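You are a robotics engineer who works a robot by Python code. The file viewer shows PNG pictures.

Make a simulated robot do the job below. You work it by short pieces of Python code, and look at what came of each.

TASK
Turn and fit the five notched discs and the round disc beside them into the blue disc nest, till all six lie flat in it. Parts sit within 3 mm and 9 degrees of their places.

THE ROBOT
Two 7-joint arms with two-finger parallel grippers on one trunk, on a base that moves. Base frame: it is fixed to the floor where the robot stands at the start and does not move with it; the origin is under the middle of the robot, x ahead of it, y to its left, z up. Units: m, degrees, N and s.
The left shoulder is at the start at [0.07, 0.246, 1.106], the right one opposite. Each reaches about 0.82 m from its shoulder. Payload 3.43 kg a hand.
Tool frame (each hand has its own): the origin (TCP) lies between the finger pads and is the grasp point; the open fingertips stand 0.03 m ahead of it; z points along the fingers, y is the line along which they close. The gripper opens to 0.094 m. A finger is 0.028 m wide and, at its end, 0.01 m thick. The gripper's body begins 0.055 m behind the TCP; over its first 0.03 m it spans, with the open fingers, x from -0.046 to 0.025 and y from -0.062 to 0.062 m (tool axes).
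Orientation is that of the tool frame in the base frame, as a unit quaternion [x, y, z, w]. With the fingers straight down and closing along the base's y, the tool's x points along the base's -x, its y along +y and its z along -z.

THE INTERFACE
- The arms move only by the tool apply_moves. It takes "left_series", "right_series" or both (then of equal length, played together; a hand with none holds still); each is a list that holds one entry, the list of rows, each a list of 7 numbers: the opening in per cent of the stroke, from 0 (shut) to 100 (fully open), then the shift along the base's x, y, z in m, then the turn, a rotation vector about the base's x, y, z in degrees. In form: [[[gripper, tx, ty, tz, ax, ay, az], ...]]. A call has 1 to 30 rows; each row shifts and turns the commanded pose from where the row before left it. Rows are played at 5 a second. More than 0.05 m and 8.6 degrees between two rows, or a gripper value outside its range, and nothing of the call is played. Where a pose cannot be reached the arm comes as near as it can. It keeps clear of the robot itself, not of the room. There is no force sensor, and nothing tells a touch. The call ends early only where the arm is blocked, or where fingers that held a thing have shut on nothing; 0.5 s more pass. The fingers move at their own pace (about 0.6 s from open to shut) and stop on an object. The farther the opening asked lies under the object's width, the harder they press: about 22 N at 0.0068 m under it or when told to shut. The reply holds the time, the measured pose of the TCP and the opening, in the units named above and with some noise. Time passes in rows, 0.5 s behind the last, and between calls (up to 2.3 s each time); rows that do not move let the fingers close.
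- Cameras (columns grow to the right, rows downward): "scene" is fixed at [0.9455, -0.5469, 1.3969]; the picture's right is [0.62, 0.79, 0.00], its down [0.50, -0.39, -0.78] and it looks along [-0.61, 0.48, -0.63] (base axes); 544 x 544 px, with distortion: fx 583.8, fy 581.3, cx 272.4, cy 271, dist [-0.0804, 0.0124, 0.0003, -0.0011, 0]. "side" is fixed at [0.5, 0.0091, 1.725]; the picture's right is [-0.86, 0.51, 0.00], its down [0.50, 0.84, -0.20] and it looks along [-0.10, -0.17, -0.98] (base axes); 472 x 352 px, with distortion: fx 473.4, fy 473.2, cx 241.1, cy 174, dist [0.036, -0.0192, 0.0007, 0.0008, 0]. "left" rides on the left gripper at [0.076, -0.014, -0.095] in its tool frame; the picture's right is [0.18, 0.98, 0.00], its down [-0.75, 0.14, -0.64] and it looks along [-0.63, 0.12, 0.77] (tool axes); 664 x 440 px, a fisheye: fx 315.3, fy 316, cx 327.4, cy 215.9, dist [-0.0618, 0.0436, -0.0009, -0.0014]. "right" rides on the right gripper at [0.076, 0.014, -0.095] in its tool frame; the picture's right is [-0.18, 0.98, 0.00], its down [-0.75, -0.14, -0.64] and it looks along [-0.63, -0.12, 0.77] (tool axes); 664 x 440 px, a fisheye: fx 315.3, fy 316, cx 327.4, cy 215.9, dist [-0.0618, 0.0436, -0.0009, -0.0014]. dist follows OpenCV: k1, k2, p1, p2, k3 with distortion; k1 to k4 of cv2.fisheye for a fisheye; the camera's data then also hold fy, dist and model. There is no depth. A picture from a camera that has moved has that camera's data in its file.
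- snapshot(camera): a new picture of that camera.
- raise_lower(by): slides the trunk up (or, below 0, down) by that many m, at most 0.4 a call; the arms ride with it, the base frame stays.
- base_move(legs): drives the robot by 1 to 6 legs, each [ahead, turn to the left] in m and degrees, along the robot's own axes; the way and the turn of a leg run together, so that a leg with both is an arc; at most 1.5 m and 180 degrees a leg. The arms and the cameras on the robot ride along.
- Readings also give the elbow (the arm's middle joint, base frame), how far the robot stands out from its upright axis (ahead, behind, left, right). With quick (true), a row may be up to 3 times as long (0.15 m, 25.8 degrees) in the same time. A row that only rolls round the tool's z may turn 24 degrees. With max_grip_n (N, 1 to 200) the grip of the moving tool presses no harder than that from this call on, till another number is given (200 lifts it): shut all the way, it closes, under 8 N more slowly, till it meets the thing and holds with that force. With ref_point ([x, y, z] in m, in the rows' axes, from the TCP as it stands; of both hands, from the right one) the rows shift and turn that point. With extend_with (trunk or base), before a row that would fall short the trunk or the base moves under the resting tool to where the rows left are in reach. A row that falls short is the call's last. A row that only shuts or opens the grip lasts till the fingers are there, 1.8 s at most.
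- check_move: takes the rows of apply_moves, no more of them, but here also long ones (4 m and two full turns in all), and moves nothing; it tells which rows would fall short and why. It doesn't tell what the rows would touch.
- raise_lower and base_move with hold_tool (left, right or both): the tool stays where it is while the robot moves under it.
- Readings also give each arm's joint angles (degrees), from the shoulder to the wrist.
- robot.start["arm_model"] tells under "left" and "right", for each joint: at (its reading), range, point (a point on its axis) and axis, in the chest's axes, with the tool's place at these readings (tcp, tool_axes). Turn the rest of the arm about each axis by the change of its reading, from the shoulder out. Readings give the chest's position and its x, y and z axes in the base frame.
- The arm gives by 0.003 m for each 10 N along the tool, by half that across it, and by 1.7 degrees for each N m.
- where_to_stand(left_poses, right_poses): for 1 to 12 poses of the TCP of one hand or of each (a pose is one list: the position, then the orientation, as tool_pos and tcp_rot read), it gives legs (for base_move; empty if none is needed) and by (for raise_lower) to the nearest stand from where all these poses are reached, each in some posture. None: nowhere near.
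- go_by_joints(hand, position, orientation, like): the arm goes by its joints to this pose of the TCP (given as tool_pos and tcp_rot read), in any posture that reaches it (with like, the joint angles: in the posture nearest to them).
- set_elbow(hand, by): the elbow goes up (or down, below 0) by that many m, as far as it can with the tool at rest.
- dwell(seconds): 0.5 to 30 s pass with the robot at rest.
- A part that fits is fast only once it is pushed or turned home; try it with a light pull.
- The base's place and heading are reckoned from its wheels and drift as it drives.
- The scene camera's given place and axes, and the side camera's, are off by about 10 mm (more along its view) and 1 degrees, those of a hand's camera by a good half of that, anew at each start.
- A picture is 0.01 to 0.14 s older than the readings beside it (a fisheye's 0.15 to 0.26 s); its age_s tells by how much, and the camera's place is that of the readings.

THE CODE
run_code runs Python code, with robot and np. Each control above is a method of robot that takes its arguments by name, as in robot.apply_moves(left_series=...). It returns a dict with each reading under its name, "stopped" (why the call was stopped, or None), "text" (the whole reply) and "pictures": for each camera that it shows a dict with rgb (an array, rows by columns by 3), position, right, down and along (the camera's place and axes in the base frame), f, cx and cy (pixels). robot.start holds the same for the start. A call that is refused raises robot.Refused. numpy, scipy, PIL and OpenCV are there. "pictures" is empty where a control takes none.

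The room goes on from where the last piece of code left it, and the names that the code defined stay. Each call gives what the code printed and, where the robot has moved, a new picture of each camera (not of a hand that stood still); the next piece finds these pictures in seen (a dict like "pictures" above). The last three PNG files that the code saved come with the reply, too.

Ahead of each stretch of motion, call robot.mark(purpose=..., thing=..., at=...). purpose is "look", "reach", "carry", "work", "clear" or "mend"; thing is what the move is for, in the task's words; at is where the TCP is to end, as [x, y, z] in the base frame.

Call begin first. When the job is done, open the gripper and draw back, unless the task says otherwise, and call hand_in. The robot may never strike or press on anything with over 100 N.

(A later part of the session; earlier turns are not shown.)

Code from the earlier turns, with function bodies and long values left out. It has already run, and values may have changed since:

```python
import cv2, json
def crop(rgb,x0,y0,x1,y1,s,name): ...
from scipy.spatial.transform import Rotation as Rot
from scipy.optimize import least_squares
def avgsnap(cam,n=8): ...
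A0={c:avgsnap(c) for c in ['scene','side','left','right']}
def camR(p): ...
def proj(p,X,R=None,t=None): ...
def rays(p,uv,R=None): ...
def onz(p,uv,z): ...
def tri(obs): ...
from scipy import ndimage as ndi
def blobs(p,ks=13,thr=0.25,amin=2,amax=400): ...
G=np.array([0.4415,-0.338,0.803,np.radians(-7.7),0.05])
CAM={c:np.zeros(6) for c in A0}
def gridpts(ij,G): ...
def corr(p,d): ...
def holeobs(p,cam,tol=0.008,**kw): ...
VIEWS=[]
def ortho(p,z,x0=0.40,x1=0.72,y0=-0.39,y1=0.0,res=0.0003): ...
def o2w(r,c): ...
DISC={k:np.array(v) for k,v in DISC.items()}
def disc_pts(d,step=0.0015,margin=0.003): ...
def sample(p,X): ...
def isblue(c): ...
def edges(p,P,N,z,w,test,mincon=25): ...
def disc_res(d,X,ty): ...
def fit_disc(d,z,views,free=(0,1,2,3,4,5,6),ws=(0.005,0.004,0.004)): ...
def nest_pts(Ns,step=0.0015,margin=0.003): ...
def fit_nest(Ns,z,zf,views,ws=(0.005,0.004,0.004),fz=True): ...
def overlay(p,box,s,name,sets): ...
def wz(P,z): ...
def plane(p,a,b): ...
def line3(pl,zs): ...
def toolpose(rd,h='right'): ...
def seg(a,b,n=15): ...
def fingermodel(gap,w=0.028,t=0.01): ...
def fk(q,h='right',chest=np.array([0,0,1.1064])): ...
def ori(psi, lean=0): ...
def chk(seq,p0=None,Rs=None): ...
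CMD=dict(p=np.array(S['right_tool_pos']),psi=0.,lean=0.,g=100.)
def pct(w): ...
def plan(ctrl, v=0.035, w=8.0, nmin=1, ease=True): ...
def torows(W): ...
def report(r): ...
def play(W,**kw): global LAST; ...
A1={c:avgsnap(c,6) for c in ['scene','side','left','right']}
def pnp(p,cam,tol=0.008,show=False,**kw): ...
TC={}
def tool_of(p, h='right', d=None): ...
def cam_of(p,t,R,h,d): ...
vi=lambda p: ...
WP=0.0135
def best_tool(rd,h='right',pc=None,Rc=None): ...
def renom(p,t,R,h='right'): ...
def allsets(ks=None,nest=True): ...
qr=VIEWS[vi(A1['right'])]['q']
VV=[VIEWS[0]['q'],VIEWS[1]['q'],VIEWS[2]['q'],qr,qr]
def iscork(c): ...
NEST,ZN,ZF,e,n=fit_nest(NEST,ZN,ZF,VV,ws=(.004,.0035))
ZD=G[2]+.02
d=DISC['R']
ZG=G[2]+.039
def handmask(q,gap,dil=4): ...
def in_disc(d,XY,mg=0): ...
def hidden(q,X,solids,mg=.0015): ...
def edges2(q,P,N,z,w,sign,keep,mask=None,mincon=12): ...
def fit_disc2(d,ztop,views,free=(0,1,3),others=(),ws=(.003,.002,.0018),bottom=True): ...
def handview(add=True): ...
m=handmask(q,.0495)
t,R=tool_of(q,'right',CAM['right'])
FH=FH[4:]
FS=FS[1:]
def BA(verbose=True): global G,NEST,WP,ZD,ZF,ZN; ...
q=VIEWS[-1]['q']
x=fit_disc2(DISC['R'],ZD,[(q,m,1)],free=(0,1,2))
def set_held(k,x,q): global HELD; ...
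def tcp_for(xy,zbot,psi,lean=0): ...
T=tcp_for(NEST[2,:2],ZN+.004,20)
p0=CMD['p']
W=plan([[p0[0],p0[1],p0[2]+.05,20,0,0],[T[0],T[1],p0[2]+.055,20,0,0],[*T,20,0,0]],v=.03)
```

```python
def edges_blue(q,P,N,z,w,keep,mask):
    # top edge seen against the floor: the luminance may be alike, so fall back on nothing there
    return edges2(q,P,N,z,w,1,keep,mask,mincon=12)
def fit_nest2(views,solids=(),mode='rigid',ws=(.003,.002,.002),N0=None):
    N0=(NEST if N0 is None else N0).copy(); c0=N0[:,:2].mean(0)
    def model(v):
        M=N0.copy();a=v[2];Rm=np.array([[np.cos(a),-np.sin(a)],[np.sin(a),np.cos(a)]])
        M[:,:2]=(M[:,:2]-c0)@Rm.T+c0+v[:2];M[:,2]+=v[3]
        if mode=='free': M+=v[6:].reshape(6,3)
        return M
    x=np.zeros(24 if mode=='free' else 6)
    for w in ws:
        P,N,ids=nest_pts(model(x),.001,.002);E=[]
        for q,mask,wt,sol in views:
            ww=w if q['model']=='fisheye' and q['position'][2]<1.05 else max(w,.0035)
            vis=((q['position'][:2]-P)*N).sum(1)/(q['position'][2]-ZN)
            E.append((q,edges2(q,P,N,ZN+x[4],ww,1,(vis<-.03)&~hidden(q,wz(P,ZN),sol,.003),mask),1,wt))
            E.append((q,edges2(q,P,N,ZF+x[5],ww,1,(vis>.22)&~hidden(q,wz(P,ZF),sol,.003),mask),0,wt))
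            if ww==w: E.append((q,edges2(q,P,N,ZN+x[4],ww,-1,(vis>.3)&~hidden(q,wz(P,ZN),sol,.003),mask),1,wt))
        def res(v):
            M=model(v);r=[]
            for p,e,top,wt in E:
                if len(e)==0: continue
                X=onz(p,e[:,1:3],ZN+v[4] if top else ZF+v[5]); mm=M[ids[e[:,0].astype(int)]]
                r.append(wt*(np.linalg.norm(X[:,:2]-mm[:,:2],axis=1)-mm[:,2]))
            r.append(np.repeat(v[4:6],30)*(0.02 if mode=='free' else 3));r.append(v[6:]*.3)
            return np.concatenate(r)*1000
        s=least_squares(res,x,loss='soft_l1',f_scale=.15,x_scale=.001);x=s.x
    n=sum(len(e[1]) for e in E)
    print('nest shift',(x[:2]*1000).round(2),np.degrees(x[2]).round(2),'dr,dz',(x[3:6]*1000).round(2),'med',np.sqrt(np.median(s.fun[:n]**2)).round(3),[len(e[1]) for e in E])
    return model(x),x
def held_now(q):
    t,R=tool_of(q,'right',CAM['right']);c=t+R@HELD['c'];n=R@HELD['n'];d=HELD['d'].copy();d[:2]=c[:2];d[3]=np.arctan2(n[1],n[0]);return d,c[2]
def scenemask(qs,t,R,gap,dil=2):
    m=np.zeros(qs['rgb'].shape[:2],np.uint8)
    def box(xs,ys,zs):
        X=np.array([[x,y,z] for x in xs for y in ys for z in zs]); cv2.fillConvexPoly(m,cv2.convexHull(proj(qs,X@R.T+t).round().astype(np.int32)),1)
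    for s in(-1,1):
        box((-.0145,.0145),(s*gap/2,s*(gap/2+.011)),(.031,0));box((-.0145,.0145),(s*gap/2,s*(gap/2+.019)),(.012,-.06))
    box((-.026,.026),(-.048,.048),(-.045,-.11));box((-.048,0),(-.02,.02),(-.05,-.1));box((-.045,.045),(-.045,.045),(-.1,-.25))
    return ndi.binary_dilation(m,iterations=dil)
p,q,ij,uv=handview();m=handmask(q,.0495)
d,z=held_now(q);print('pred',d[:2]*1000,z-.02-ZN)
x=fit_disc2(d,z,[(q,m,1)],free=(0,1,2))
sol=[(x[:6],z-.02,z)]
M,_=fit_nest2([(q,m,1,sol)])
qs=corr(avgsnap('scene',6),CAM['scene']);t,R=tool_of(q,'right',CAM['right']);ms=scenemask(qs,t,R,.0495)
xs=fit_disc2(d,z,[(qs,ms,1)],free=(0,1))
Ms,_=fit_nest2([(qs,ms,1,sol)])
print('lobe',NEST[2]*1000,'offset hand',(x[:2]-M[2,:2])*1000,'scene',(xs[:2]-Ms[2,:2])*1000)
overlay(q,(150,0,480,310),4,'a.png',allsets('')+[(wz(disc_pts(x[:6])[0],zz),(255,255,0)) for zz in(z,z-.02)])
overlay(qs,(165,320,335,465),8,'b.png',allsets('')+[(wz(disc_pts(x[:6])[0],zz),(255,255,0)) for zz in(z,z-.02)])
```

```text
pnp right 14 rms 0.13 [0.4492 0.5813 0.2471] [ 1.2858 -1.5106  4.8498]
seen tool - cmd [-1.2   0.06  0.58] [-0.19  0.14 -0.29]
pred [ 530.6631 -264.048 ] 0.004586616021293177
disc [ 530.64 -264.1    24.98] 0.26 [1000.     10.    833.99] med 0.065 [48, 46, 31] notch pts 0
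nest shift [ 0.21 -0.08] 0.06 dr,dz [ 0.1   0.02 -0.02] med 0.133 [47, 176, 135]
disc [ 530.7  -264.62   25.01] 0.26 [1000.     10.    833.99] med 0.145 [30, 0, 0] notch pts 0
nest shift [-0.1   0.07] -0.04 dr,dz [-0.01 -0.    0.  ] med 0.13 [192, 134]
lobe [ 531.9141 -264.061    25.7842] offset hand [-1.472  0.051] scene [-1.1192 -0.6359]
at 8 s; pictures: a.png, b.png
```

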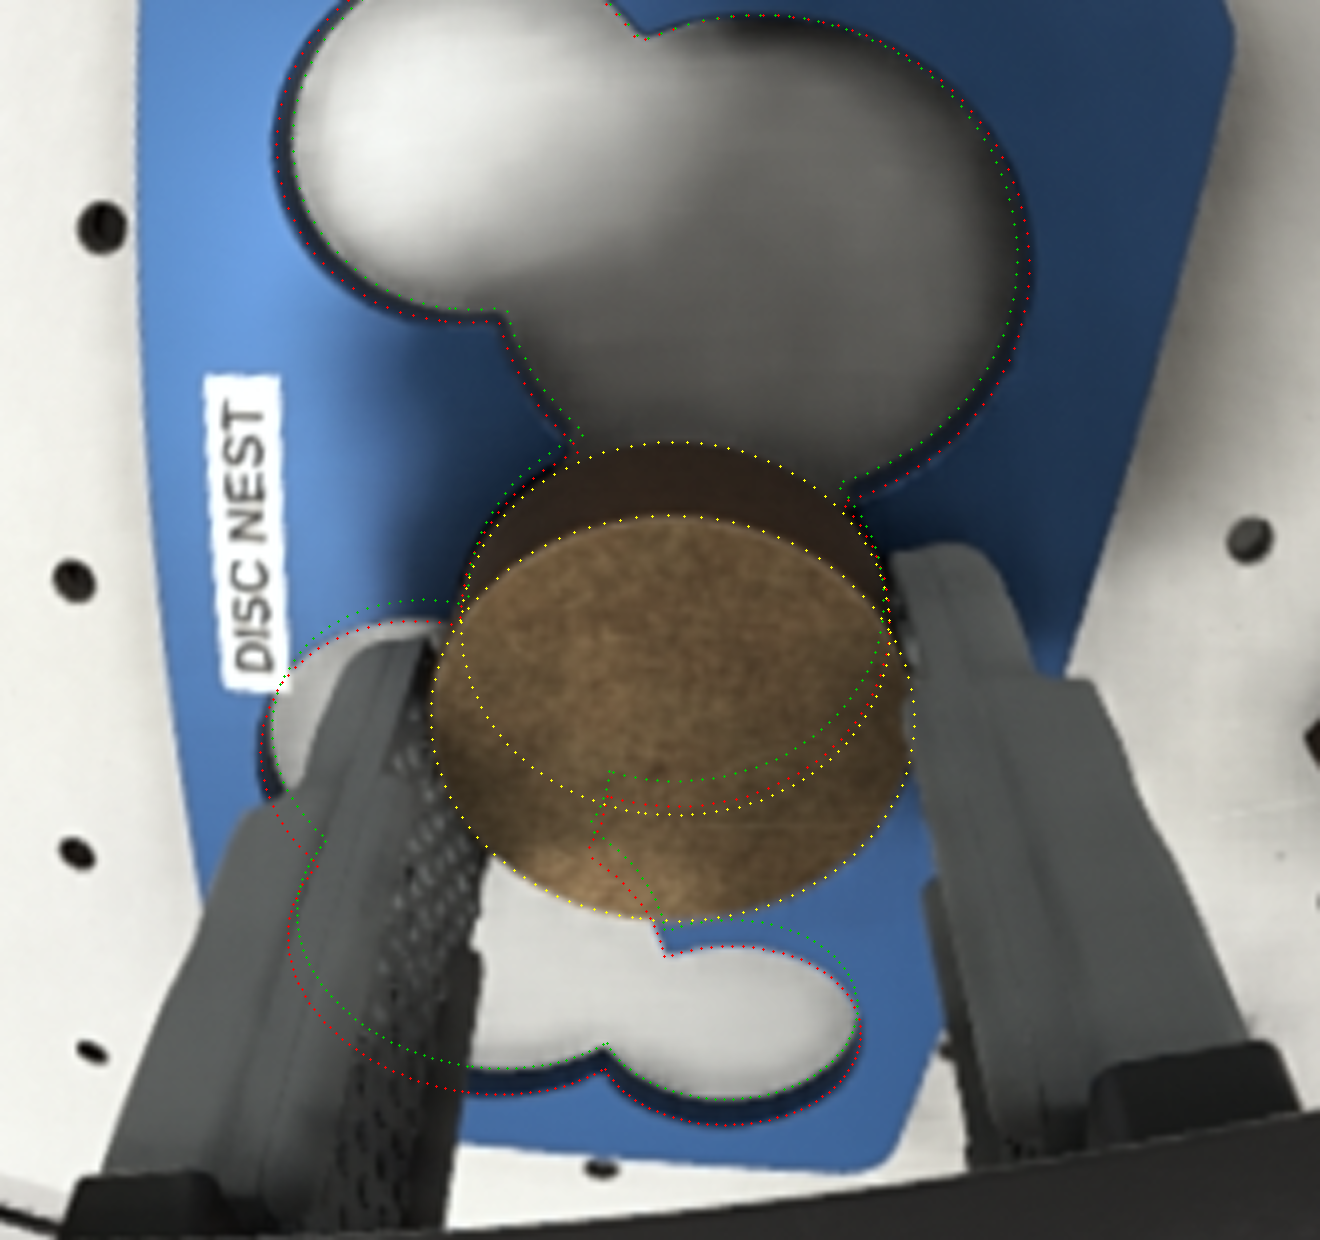

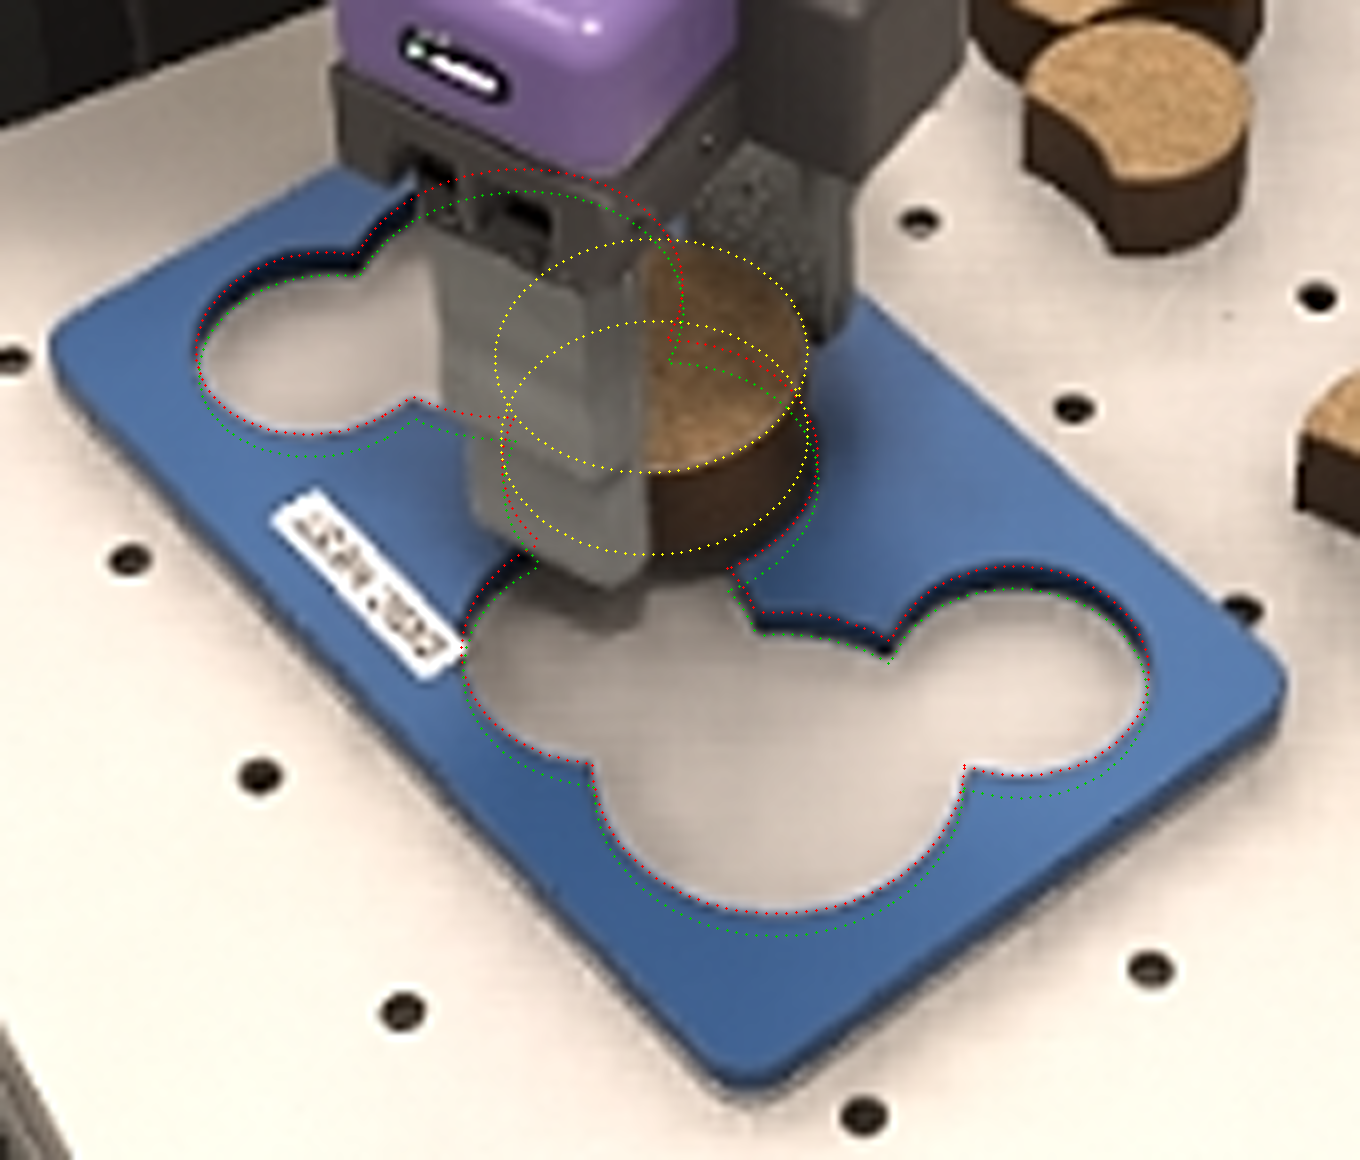

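```python
def cur(): return np.array([*CMD['p'],CMD['psi'],CMD['lean'],CMD['g']],float)
w=cur()+[.00135,.00015,-.003,0,0,0]
r=play(np.array([w,w,w]))
def hovercheck(i,gap,others=(),pics=True):
    global q,qs,x,z,M,Ms,xs,m,ms
    p,q,ij,uv=handview();m=handmask(q,gap)
    d,z=held_now(q);print('pred',d[:2]*1000,np.degrees(d[3]),'above rim',(z-.02-ZN)*1000,'above floor',(z-.02-ZF)*1000)
    x=fit_disc2(d,z,[(q,m,1)],free=(0,1,3),others=others)
    sol=[(x[:6],z-.02,z)]+list(others)
    M,_=fit_nest2([(q,m,1,sol)])
    qs=corr(avgsnap('scene',6),CAM['scene']);t,R=tool_of(q,'right',CAM['right']);ms=scenemask(qs,t,R,gap)
    Ms,_=fit_nest2([(qs,ms,1,sol)])
    try: xs=fit_disc2(d,z,[(qs,ms,1)],free=(0,1),others=others)
    except Exception as e: xs=x*np.nan
    print('offset: model',(x[:2]-NEST[i,:2])*1000,'hand',(x[:2]-M[i,:2])*1000,'scene',(xs[:2]-Ms[i,:2])*1000)
    if pics:
        st=allsets('')+[(wz(disc_pts(x[:6],margin=0)[0],zz),(255,255,0)) for zz in(z,z-.02)]+[(wz(disc_pts(o[0],margin=0)[0],o[2]),(0,255,255)) for o in others]
        overlay(q,(150,0,480,310),3,'a.png',st);overlay(qs,(165,320,335,465),6,'b.png',st)
hovercheck(2,.0495,pics=False)
```

```text
stopped None t 9.0 pos [ 0.5359 -0.2619  0.8471] err mm [ 0.1184  0.4166 -1.2082] rot err [-0.11 -0.02 -0.3 ] gap 0.0495 [93.3, 51.9, 75.0, 94.0, -61.3, -92.6, 49.6] chest [0.0001, -0.0004, 1.1071]
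pnp right 13 rms 0.15 [0.4617 0.5703 0.2456] [ 1.8633 -1.9628  5.9095]
seen tool - cmd [-0.53  0.73 -0.18] [-0.13  0.15 -0.33]
pred [ 532.6732 -263.2074] 0.21905118338276064 above rim 0.8270494709942122 above floor 6.476168840930718
disc [ 532.66 -263.25   25.01] 0.22 [1000.     10.    830.23] med 0.051 [49, 41, 24] notch pts 0
nest shift [ 0.15 -0.14] 0.02 dr,dz [ 0.12  0.02 -0.02] med 0.114 [50, 167, 135]
nest shift [-0.1   0.06] -0.03 dr,dz [-0.01 -0.    0.  ] med 0.13 [193, 129]
disc [ 532.57 -263.6    25.01] 0.22 [1000.     10.    830.23] med 0.246 [32, 0, 26] notch pts 0
offset: model [0.7478 0.8142] hand [0.6001 0.9532] scene [0.7463 0.3943]
at 9 s; pictures: scene, right, side
```

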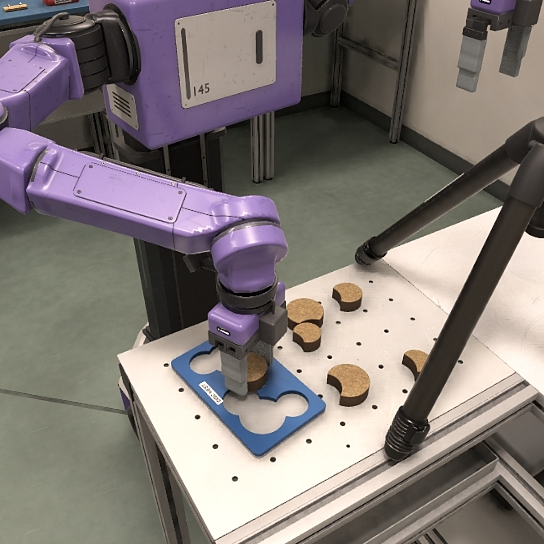

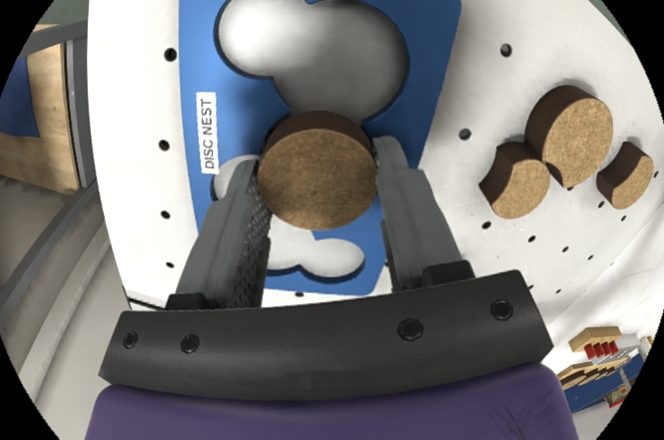

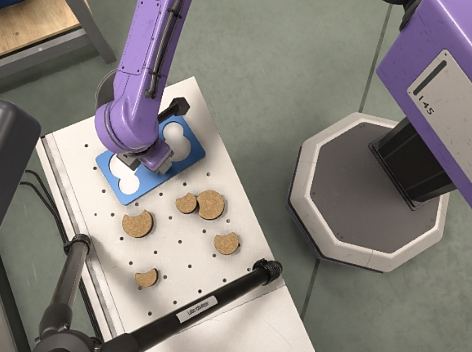

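```python
def settle(s=.5):
    global LAST
    LAST=robot.dwell(seconds=s);report(LAST)
VIEWS[-2]['sig']=3;VIEWS.pop()
settle();hovercheck(2,.0495,pics=False)
```

```text
stopped None t 9.5 pos [ 0.5358 -0.262   0.8472] err mm [ 0.0184  0.3166 -1.1082] rot err [-0.11 -0.02 -0.3 ] gap 0.0495 [93.3, 51.9, 74.9, 94.0, -61.3, -92.6, 49.6] chest [0.0002, -0.0004, 1.1072]
pnp right 13 rms 0.14 [0.4297 0.5839 0.2358] [ 1.7539 -2.1293  5.207 ]
seen tool - cmd [-1.12  0.47  0.17] [-0.14  0.14 -0.32]
pred [ 532.0884 -263.4677] 0.23406277668245554 above rim 1.1845777865974183 above floor 6.833697156533924
disc [ 532.08 -263.5    25.01] 0.23 [1000.     10.    830.59] med 0.05 [49, 44, 22] notch pts 0
nest shift [ 0.17 -0.14] 0.02 dr,dz [ 0.1   0.02 -0.02] med 0.118 [49, 167, 138]
nest shift [-0.1   0.06] -0.03 dr,dz [-0.01 -0.    0.  ] med 0.133 [193, 128]
disc [ 532.5  -263.69   25.01] 0.23 [1000.     10.    830.59] med 0.288 [32, 0, 29] notch pts 0
offset: model [0.1671 0.5599] hand [-0.0001  0.7   ] scene [0.6819 0.301 ]
at 9 s; pictures: scene, side
```

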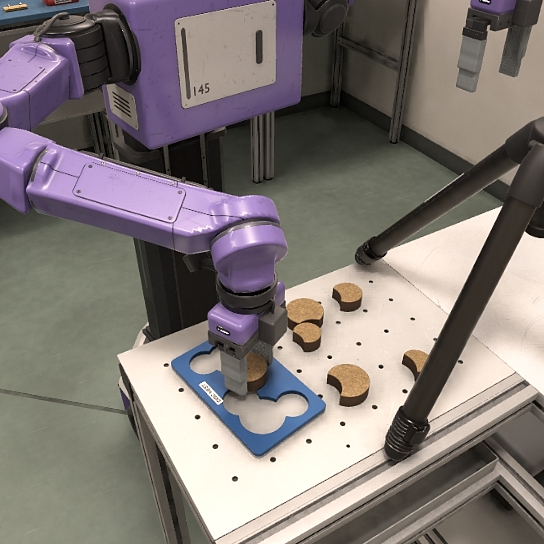

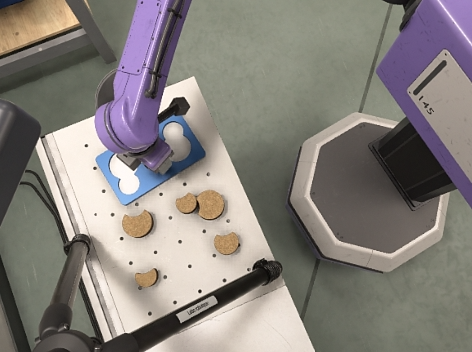

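```python
w=cur()
W=np.array([w+[-.0002,-.0005,dz,0,0,0] for dz in(-.0004,-.0018,-.004,-.006,-.007)])
r=play(W);settle();hovercheck(2,.0495)
x=fit_disc2(x[:6],z,[(q,m,1),(qs,ms,.5)],free=(0,1,6));print('bottom over table',(x[6]-.02-G[2])*1000)
```

```text
stopped None t 10.7 pos [ 0.5355 -0.2633  0.8401] err mm [-0.0816 -0.4834 -1.2082] rot err [ 0.   0.  -0.3] gap 0.0495 [92.7, 51.8, 74.6, 93.8, -62.0, -91.6, 49.1] chest [0.0002, -0.0004, 1.1072]
stopped None t 11.2 pos [ 0.5355 -0.2634  0.8401] err mm [-0.0816 -0.5834 -1.2082] rot err [ 0.   0.  -0.3] gap 0.0495 [92.7, 51.9, 74.6, 93.8, -62.0, -91.6, 49.1] chest [0.0001, -0.0003, 1.1072]
pnp right 12 rms 0.15 [0.3556 0.5774 0.2455] [ 1.6383 -2.0682  4.9966]
seen tool - cmd [-1.19  0.12  0.54] [-0.06  0.09 -0.34]
pred [ 531.8409 -264.295 ] 0.20818062330461318 above rim -5.458957427868061 above floor 0.19016194206844528
disc [ 531.83 -264.39   25.01] 0.21 [1000.     10.    823.95] med 0.051 [49, 41, 39] notch pts 0
nest shift [ 0.19 -0.05] 0.06 dr,dz [ 0.08  0.02 -0.02] med 0.134 [55, 173, 151]
nest shift [-0.06  0.05] -0.01 dr,dz [-0.04 -0.    0.  ] med 0.135 [192, 118]
disc [ 532.08 -264.62   25.01] 0.21 [1000.     10.    823.95] med 0.152 [32, 0, 26] notch pts 0
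offset: model [-0.0806 -0.3306] hand [-0.2555 -0.2751] scene [ 0.2215 -0.6064]
disc [ 531.91 -264.39   25.01] 0.21 [1000.     10.    823.78] med 0.068 [49, 41, 39, 32, 0, 26] notch pts 0
bottom over table 4.6280786040467925
at 11 s; pictures: scene, right, side, a.png, b.png
```

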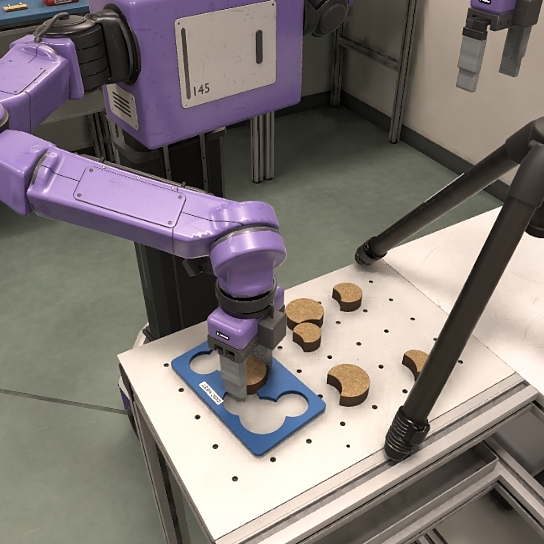

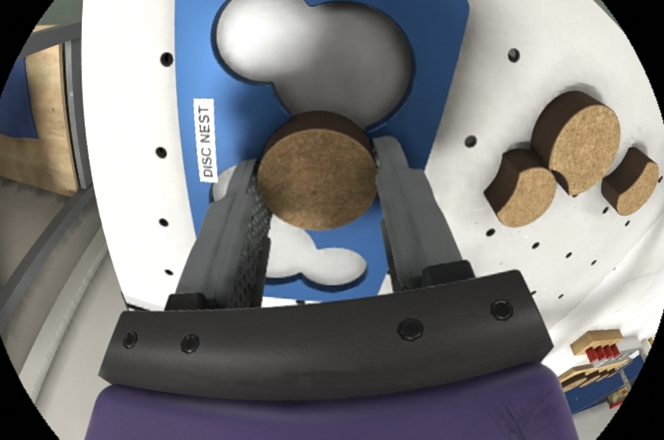

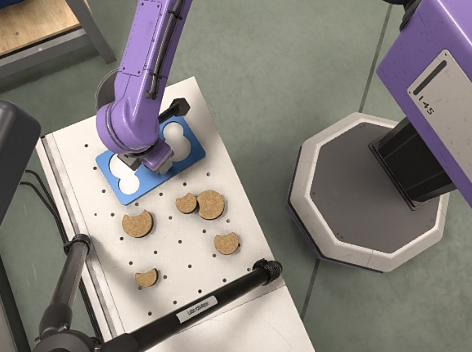

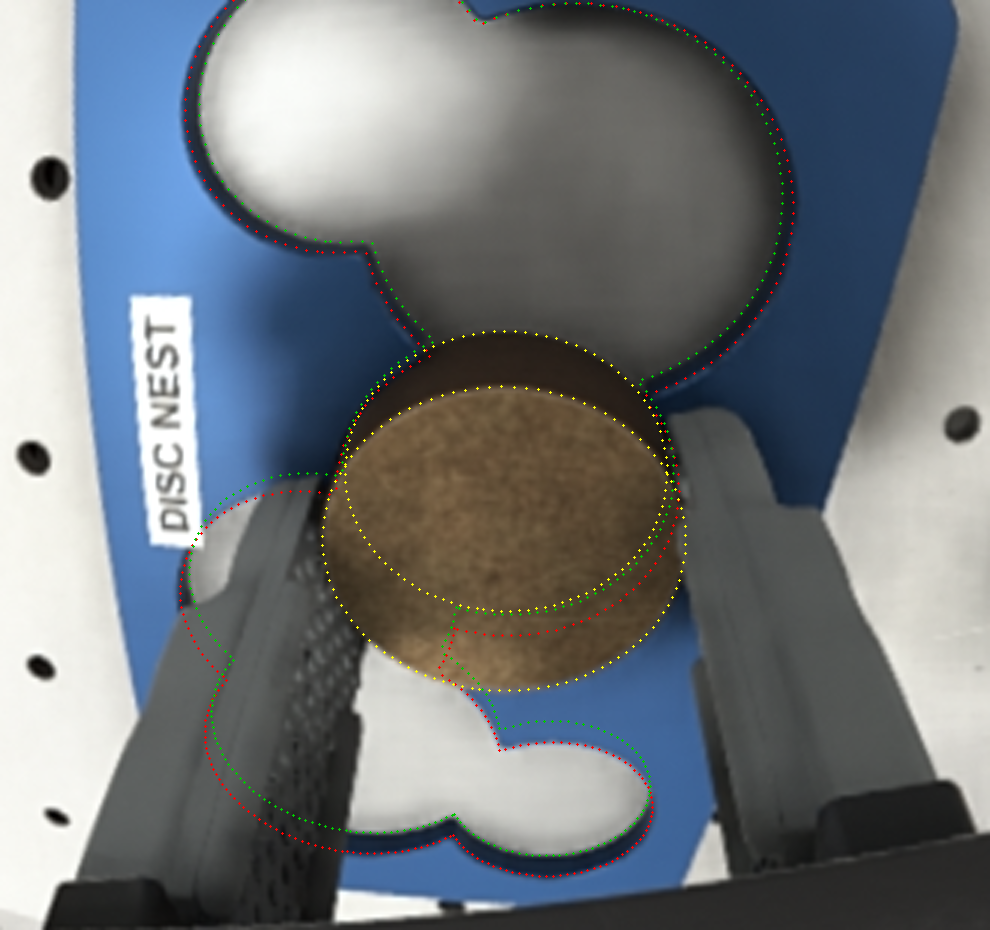

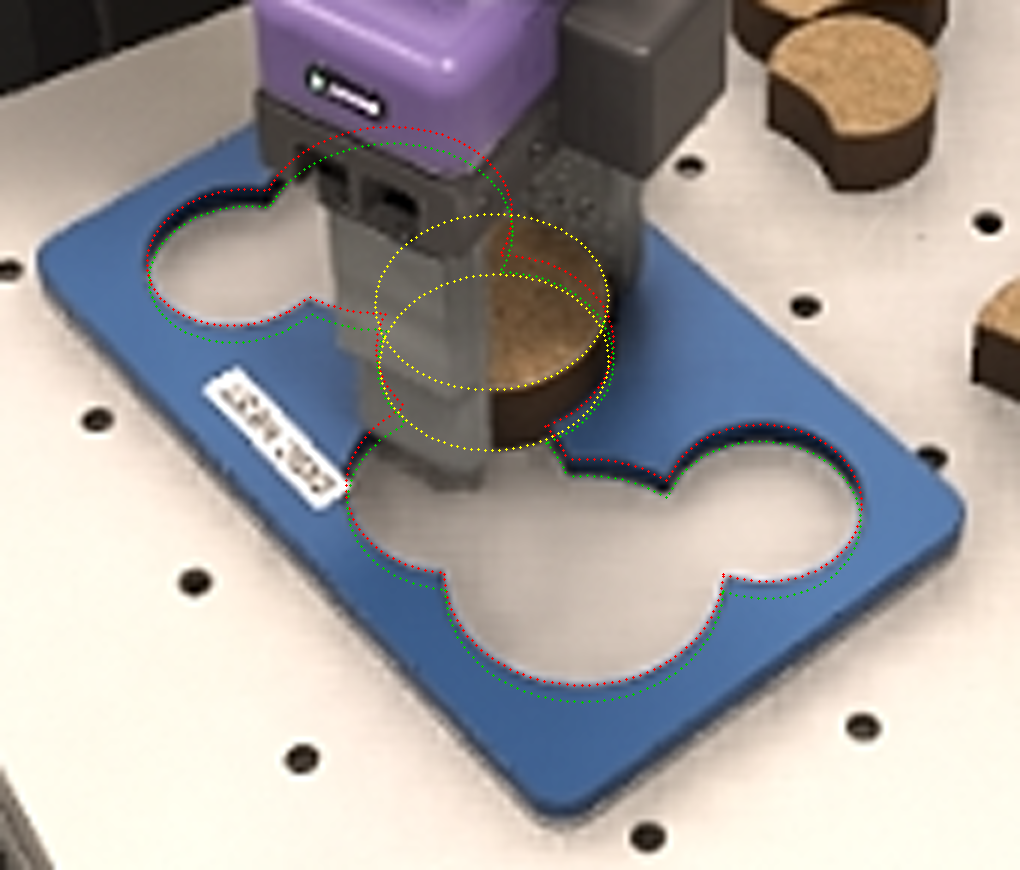

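```python
BA()
PLACED={'R':2}
DISC['R'][:2]=NEST[2,:2];DISC['R'][2]=.025
def fl(v): return [float(a) for a in v]
def release(thing,width,up=.028):
    w=cur();w[5]=pct(width);ax=-ori(w[3],w[4])[:,2]
    robot.mark(purpose='clear',thing=thing,at=fl(w[:3]+[0,0,up]))
    W=np.array([w]+[w+[0,0,up*f,0,0,0] for f in(.2,.65,1)])
    return play(W)
release('round disc',.062)
d=DISC['A'];ZG=G[2]+.039;psi=-20;p0=CMD['p'];g=pct(.072)
robot.mark(purpose='reach',thing='large notched disc with the shallow notch',at=fl([d[0],d[1],ZG]))
W=plan([[p0[0]-.005,p0[1]+.02,.888,15,0,g],[d[0],d[1],.89,psi,0,g],[d[0],d[1],.86,psi,0,g],[d[0],d[1],ZG,psi,0,g]],v=.03)
print(W)
play(W);settle()
p,q,ij,uv=handview();m=handmask(q,.072)
sB=[(DISC['B'],G[2],ZD)]
x=fit_disc2(DISC['A'],ZD,[(q,m,1)],free=range(6),others=sB);print(DISC['A'])
qs=corr(avgsnap('scene',6),CAM['scene'])
xr=fit_disc2(DISC['R'],ZF+.02,[(q,m,1),(qs,None,1)],free=(0,1,6),bottom=False);print((xr[:2]-NEST[2,:2])*1000,xr[6]-G[2])
```

```text
G [ 440.5924 -334.0005  798.9881 -127.838    50.0008] -7.324579430392243 right [0.3357 0.6748 0.1277] [ 1.0532 -1.7741  5.8475]
fingers [ 1.1 -0.  -0.2  1.  -0.2 -0.2 -0.7 -0.5] [ 0.9 -2.   0.2 -0.4 -0.   0.2 -0.4 -0.6 -0.3 -0.5]
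[[-0.01  0.02  0.04  0.34  0.12 -0.21]
 [ 0.05 -0.08  0.08  0.21 -0.28 -0.3 ]
 [-0.    0.31  0.03 -1.79 -1.61  1.49]
 [ 0.02  0.01  0.01 -0.11 -0.13 -0.08]
 [ 0.07  0.01 -0.    0.28  0.06  0.26]
 [-0.02  0.13 -0.07 -0.07 -0.22  0.63]
 [-0.01  0.09 -0.06 -0.37  0.21 -0.03]
 [ 0.    0.03 -0.07 -0.31  0.09  0.27]]
stopped None t 12.7 pos [ 0.5347 -0.2623  0.8681] err mm [-0.8816  0.5166 -1.2082] rot err [ 0.    0.   -0.42] gap 0.0619 [96.3, 52.4, 74.4, 94.7, -58.5, -94.7, 50.3] chest [0.0001, -0.0003, 1.1071]
[[  0.5338  -0.2561   0.8744  18.2585   0.      68.8569]
 [  0.5279  -0.2378   0.8824  13.0809   0.      73.3154]
 [  0.5195  -0.2134   0.8872   5.8565   0.      75.8567]
 [  0.5108  -0.1898   0.8889  -1.369    0.      76.5843]
 [  0.502   -0.1663   0.8888  -8.5945   0.      76.5957]
 [  0.4933  -0.1429   0.8858 -15.8199   0.      76.5957]
 [  0.4883  -0.1293   0.8675 -20.       0.      76.5957]
 [  0.4883  -0.1293   0.8466 -20.       0.      76.5957]
 [  0.4883  -0.1293   0.838  -20.       0.      76.5957]]
stopped None t 15.2 pos [ 0.4881 -0.129   0.8371] err mm [-0.1502  0.3456 -0.8881] rot err [-0.09  0.13 -0.17] gap 0.0719 [97.0, 37.1, 68.6, 101.4, -62.7, -85.9, 107.9] chest [-0.0, 0.0019, 1.1097]
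stopped None t 15.7 pos [ 0.488 -0.129  0.837] err mm [-0.2502  0.3456 -0.9881] rot err [-0.11  0.02 -0.17] gap 0.0719 [97.0, 37.2, 68.6, 101.4, -62.8, -85.9, 107.9] chest [-0.0, 0.0019, 1.1096]
pnp right 11 rms 0.16 [0.3759 0.6837 0.0935] [ 0.5454 -1.4355  6.8893]
seen tool - cmd [ 0.52 -0.48 -0.87] [-0.08  0.07 -0.06]
disc [ 487.99 -129.26   27.77] -23.05 [ 44.84  25.72 818.99] med 0.099 [55, 89, 55] notch pts 21
[ 0.4883 -0.1293  0.028  -0.3967  0.048   0.029 ]
disc [ 535.36 -265.92   25.  ] 0.37 [1000.     10.    827.05] med 0.142 [0, 0, 70, 78] notch pts 0
[ 2.902  -1.7002] 0.0280643788314896
at 16 s; pictures: scene, right, side
```

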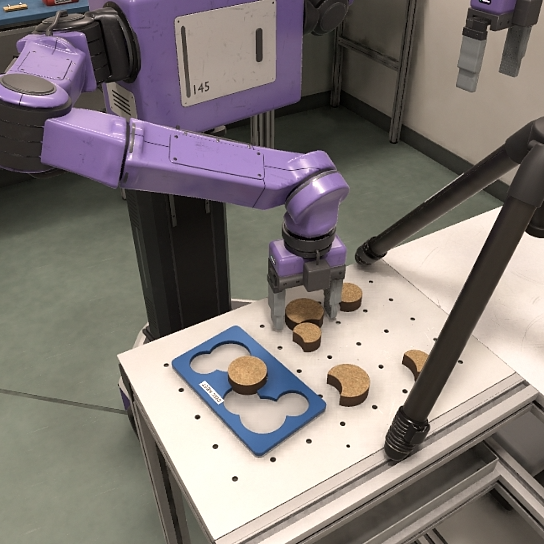

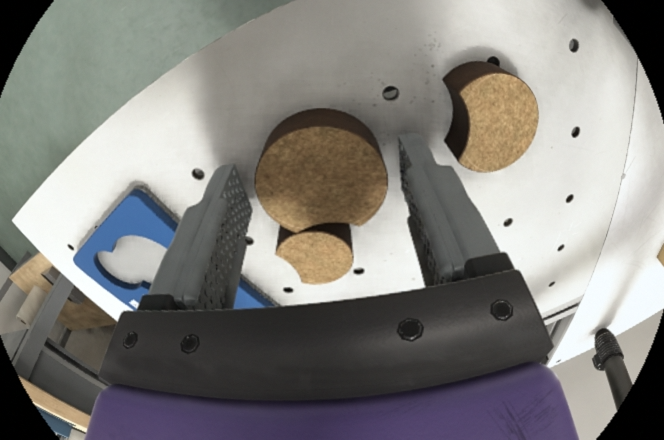

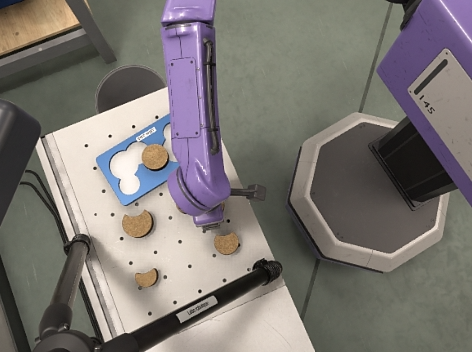

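```python
SLOT={'A':(1,2),'E':(0,1),'C':(3,2),'D':(4,3),'B':(5,4)}
def target(k):
    i,j=SLOT[k];v=NEST[j,:2]-NEST[i,:2];return np.array([*NEST[i,:2],DISC[k][2],np.arctan2(v[1],v[0]),DISC[k][4],DISC[k][5]])
DISC['A']=x[:6]
for k,r_ in [('B',.0198),('E',.0197),('C',.0227),('D',.0277)]:
    i,j=SLOT[k];DISC[k][2]=r_;print(k,(DISC[k][4]-DISC[k][5])*1000,(np.linalg.norm(NEST[i,:2]-NEST[j,:2])-NEST[j,2])*1000)
    DISC[k][4]+=NEST[j,2]-DISC[k][5];DISC[k][5]=NEST[j,2]
def grip():
    w=cur();w[5]=0;return play(np.array([w]))
r=grip();gap=r['right_finger_gap']
p,q,ij,uv=handview(add=False);m=handmask(q,gap)
x=fit_disc2(DISC['A'],ZD,[(q,m,1)],free=(0,1,3),others=sB)
set_held('A',x,q)
qs=corr(avgsnap('scene',6),CAM['scene']);qd=corr(avgsnap('side',6),CAM['side'])
xr=fit_disc2(DISC['R'],ZF+.02,[(qd,None,1),(qs,None,1)],free=(0,1,6),bottom=False);print((xr[:2]-NEST[2,:2])*1000,xr[6]-G[2])
overlay(q,(200,80,440,300),5,'a.png',[(wz(disc_pts(x[:6],margin=0)[0],zz),(255,255,0)) for zz in(ZD,)]+allsets('B',False))
print(np.degrees(target('A')[3]))
```

```text
B 12.502068717442937 12.486677631285879
E 5.18847883020922 5.877521948792451
C 12.55532072372317 12.788085304286556
D 11.557587303011859 11.318910095416957
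stopped None t 16.6 pos [ 0.488  -0.1287  0.8369] err mm [-0.2502  0.6456 -1.0881] rot err [ 0.02  0.11 -0.17] gap 0.0551 [97.0, 37.1, 68.6, 101.4, -62.8, -85.8, 107.9] chest [-0.0, 0.0019, 1.1096]
pnp right 11 rms 0.14 [0.3025 0.6448 0.1028] [ 0.5626 -1.6904  6.6729]
seen tool - cmd [ 0.25 -0.14 -0.8 ] [-0.08  0.05 -0.08]
disc [ 487.25 -129.89   27.77] -23.0 [ 44.84  25.72 818.99] med 0.081 [52, 47, 55] notch pts 22
held [ 1.0303 -0.7843 18.2042] -177.07846675728527 tool-cmd [ 0.2513 -0.1372 -0.7973]
disc [ 532.19 -263.76   25.  ] 0.37 [1000.     10.    822.66] med 0.241 [53, 76, 70, 78] notch pts 0
[-0.262   0.4537] 0.02366813068065976
-2.981316644187114
at 17 s; pictures: scene, right, side, a.png
```

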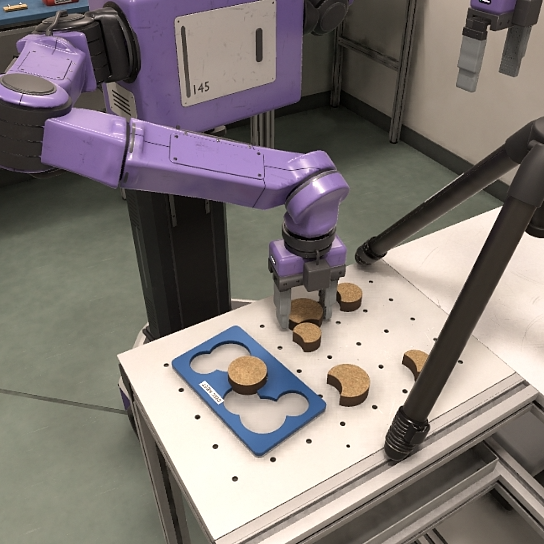

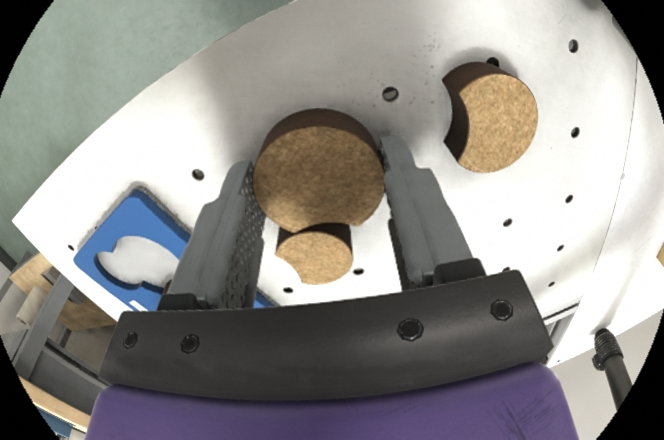

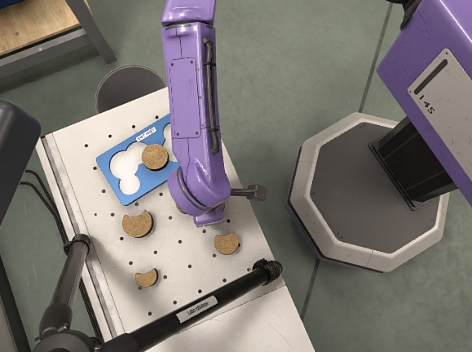

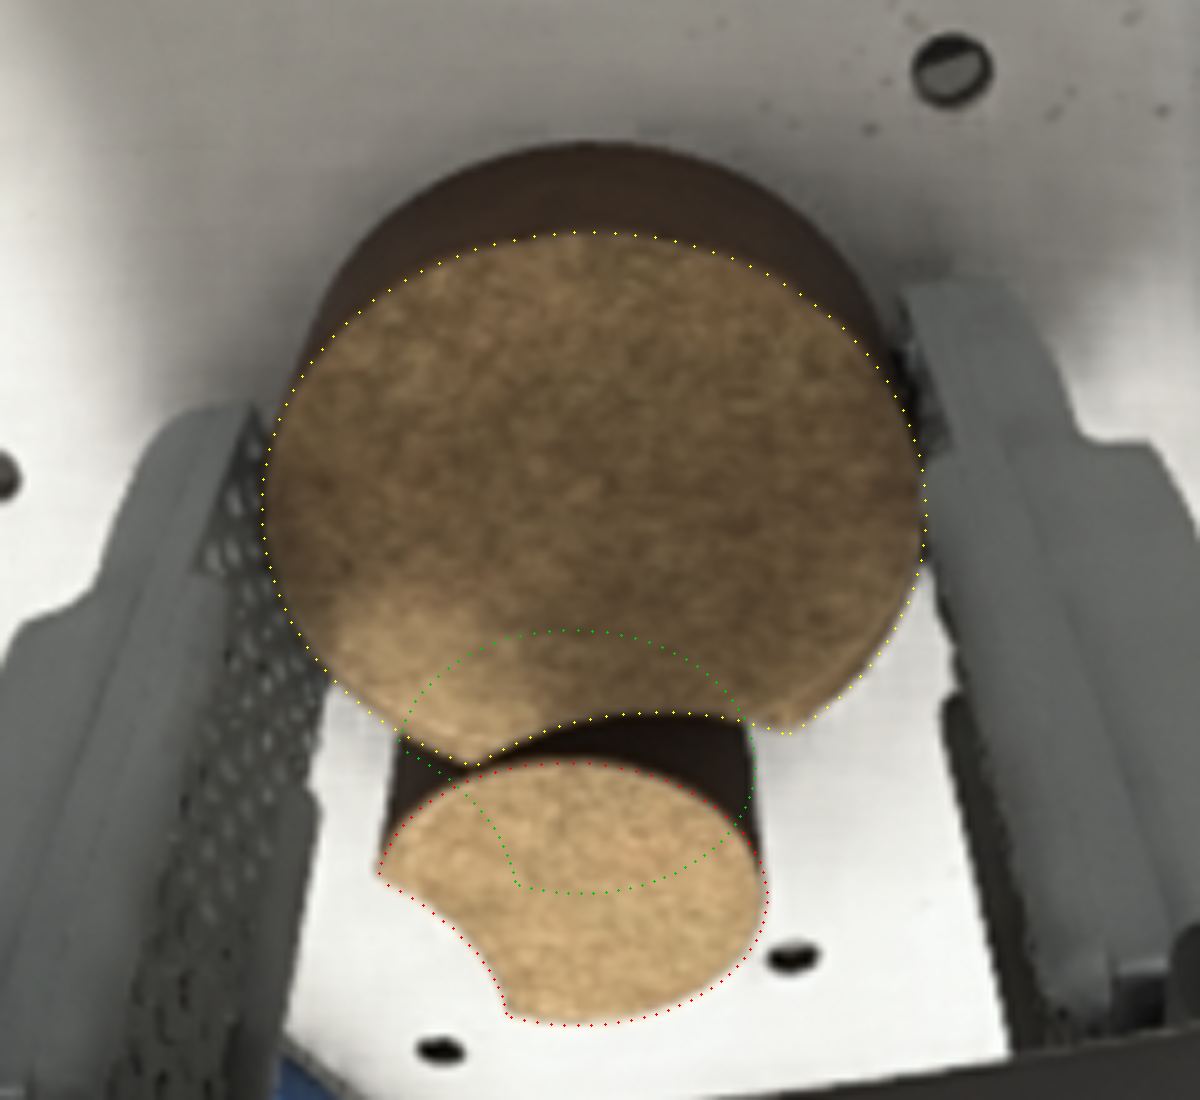

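```python
ZF=G[2]+.0042;ZN=G[2]+.0101
def solids(ex=()): return [(d,(ZF if k in PLACED else G[2]),(ZF if k in PLACED else G[2])+.02) for k,d in DISC.items() if k not in ex]
def wrap(a): return (a+180)%360-180
def psi_for(k,near,lean=0):
    n=ori(near,lean)@HELD['n'];return near+wrap(np.degrees(target(k)[3]-np.arctan2(n[1],n[0])))
def dense(W,n=8):
    W=np.r_[[cur()],W];u=np.linspace(0,len(W)-1,n*(len(W)-1)+1);return np.stack([np.interp(u,np.arange(len(W)),W[:,j]) for j in range(6)],-1)
def pathclear(W,held=True,gap=None):
    out={}
    for w in dense(W):
        R=ori(w[3],w[4]);g=gap if held else w[5]*.00094
        sets={'f':fingermodel(g)@R.T+w[:3]}
        if held:
            c=w[:3]+R@HELD['c'];n=R@HELD['n'];d=HELD['d'].copy();d[:2]=c[:2];d[3]=np.arctan2(n[1],n[0]);sets['d']=wz(disc_pts(d,margin=0)[0],c[2]-.02)
        for k,o in DISC.items():
            if held and k==HELD['k']: continue
            top=(ZF if k in PLACED else G[2])+.02;Po=disc_pts(o,margin=0)[0]
            for nm,X in sets.items():
                dh=np.linalg.norm(X[:,None,:2]-Po[None],axis=2).min(1)*~in_disc(o,X[:,:2]);dd=np.hypot(dh,np.maximum(X[:,2]-top,0)).min()
                out[nm+k]=min(out.get(nm+k,1),dd)
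    print({k:round(float(v)*1000,1) for k,v in out.items() if v<.03})
k='A';tg=target(k);psi=psi_for(k,0);u=np.array([np.cos(tg[3]),np.sin(tg[3]),0])
T=tcp_for(tg[:2],ZN+.003,psi)-.003*u;p0=CMD['p']
W=plan([[p0[0]-.006,p0[1]+.002,p0[2]+.04,CMD['psi'],0,0],[*(T-.008*u+[0,0,.03]),psi,0,0],[*T,psi,0,0]],v=.03)
print(psi);pathclear(W,gap=gap)
robot.mark(purpose='carry',thing='large notched disc with the shallow notch',at=fl(tcp_for(tg[:2],ZF,psi)))
play(W);settle();hovercheck(1,gap,solids('A'));print('turn off',wrap(np.degrees(x[3]-tg[3])))
xr=fit_disc2(DISC['R'],ZF+.02,[(q,m,1),(qs,ms,.5)],free=(0,1),bottom=False,others=[(x[:6],z-.02,z)]);print((xr[:2]-NEST[2,:2])*1000)
```

```text
-0.059783401472401465
{'fB': 12.9, 'dB': 1.9, 'fC': 21.4, 'fR': 16.1, 'dR': 3.7}
stopped None t 18.8 pos [ 0.4872 -0.26    0.8487] err mm [ 1.9319  0.924  -1.5923] rot err [-0.11  0.11 -0.28] gap 0.0551 [98.6, 58.5, 69.1, 106.8, -62.9, -90.3, 74.6] chest [0.0006, -0.0005, 1.1068]
stopped None t 19.3 pos [ 0.4841 -0.2594  0.8502] err mm [-1.1681  1.524  -0.0923] rot err [0.   0.   0.06] gap 0.0551 [98.7, 58.5, 69.1, 107.1, -62.9, -90.3, 74.3] chest [0.0007, -0.0006, 1.1068]
pnp right 14 rms 0.12 [0.3553 0.4509 0.4353] [ 2.0462 -1.7039  6.6287]
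seen tool - cmd [ 0.48  1.13 -0.36] [ 0.03 -0.   -0.31]
pred [ 484.7176 -260.5643] -3.2912368586681207 above rim 2.636643572736519 above floor 8.536643572736535
disc [ 484.79 -260.51   27.77] -2.77 [ 44.84  25.72 831.72] med 0.076 [53, 49, 0] notch pts 25
nest shift [0.49 0.68] -0.11 dr,dz [ 0.46  0.02 -0.01] med 0.182 [73, 40, 29]
nest shift [-0.57  1.07] 0.07 dr,dz [ 0.09 -0.    0.  ] med 0.149 [189, 111]
disc [ 483.78 -259.93   27.77] -3.29 [ 44.84  25.72 831.72] med 0.142 [37, 0, 2] notch pts 26
offset: model [-2.4437  1.356 ] hand [-2.9605  0.5697] scene [-2.8749  0.927 ]
turn off 0.2141858949292157
disc [ 532.29 -263.79   25.  ] 0.37 [1000.     10.    823.19] med 0.153 [20, 87, 70, 80] notch pts 0
[-0.1621  0.4285]
at 19 s; pictures: scene, right, side, a.png, b.png
```

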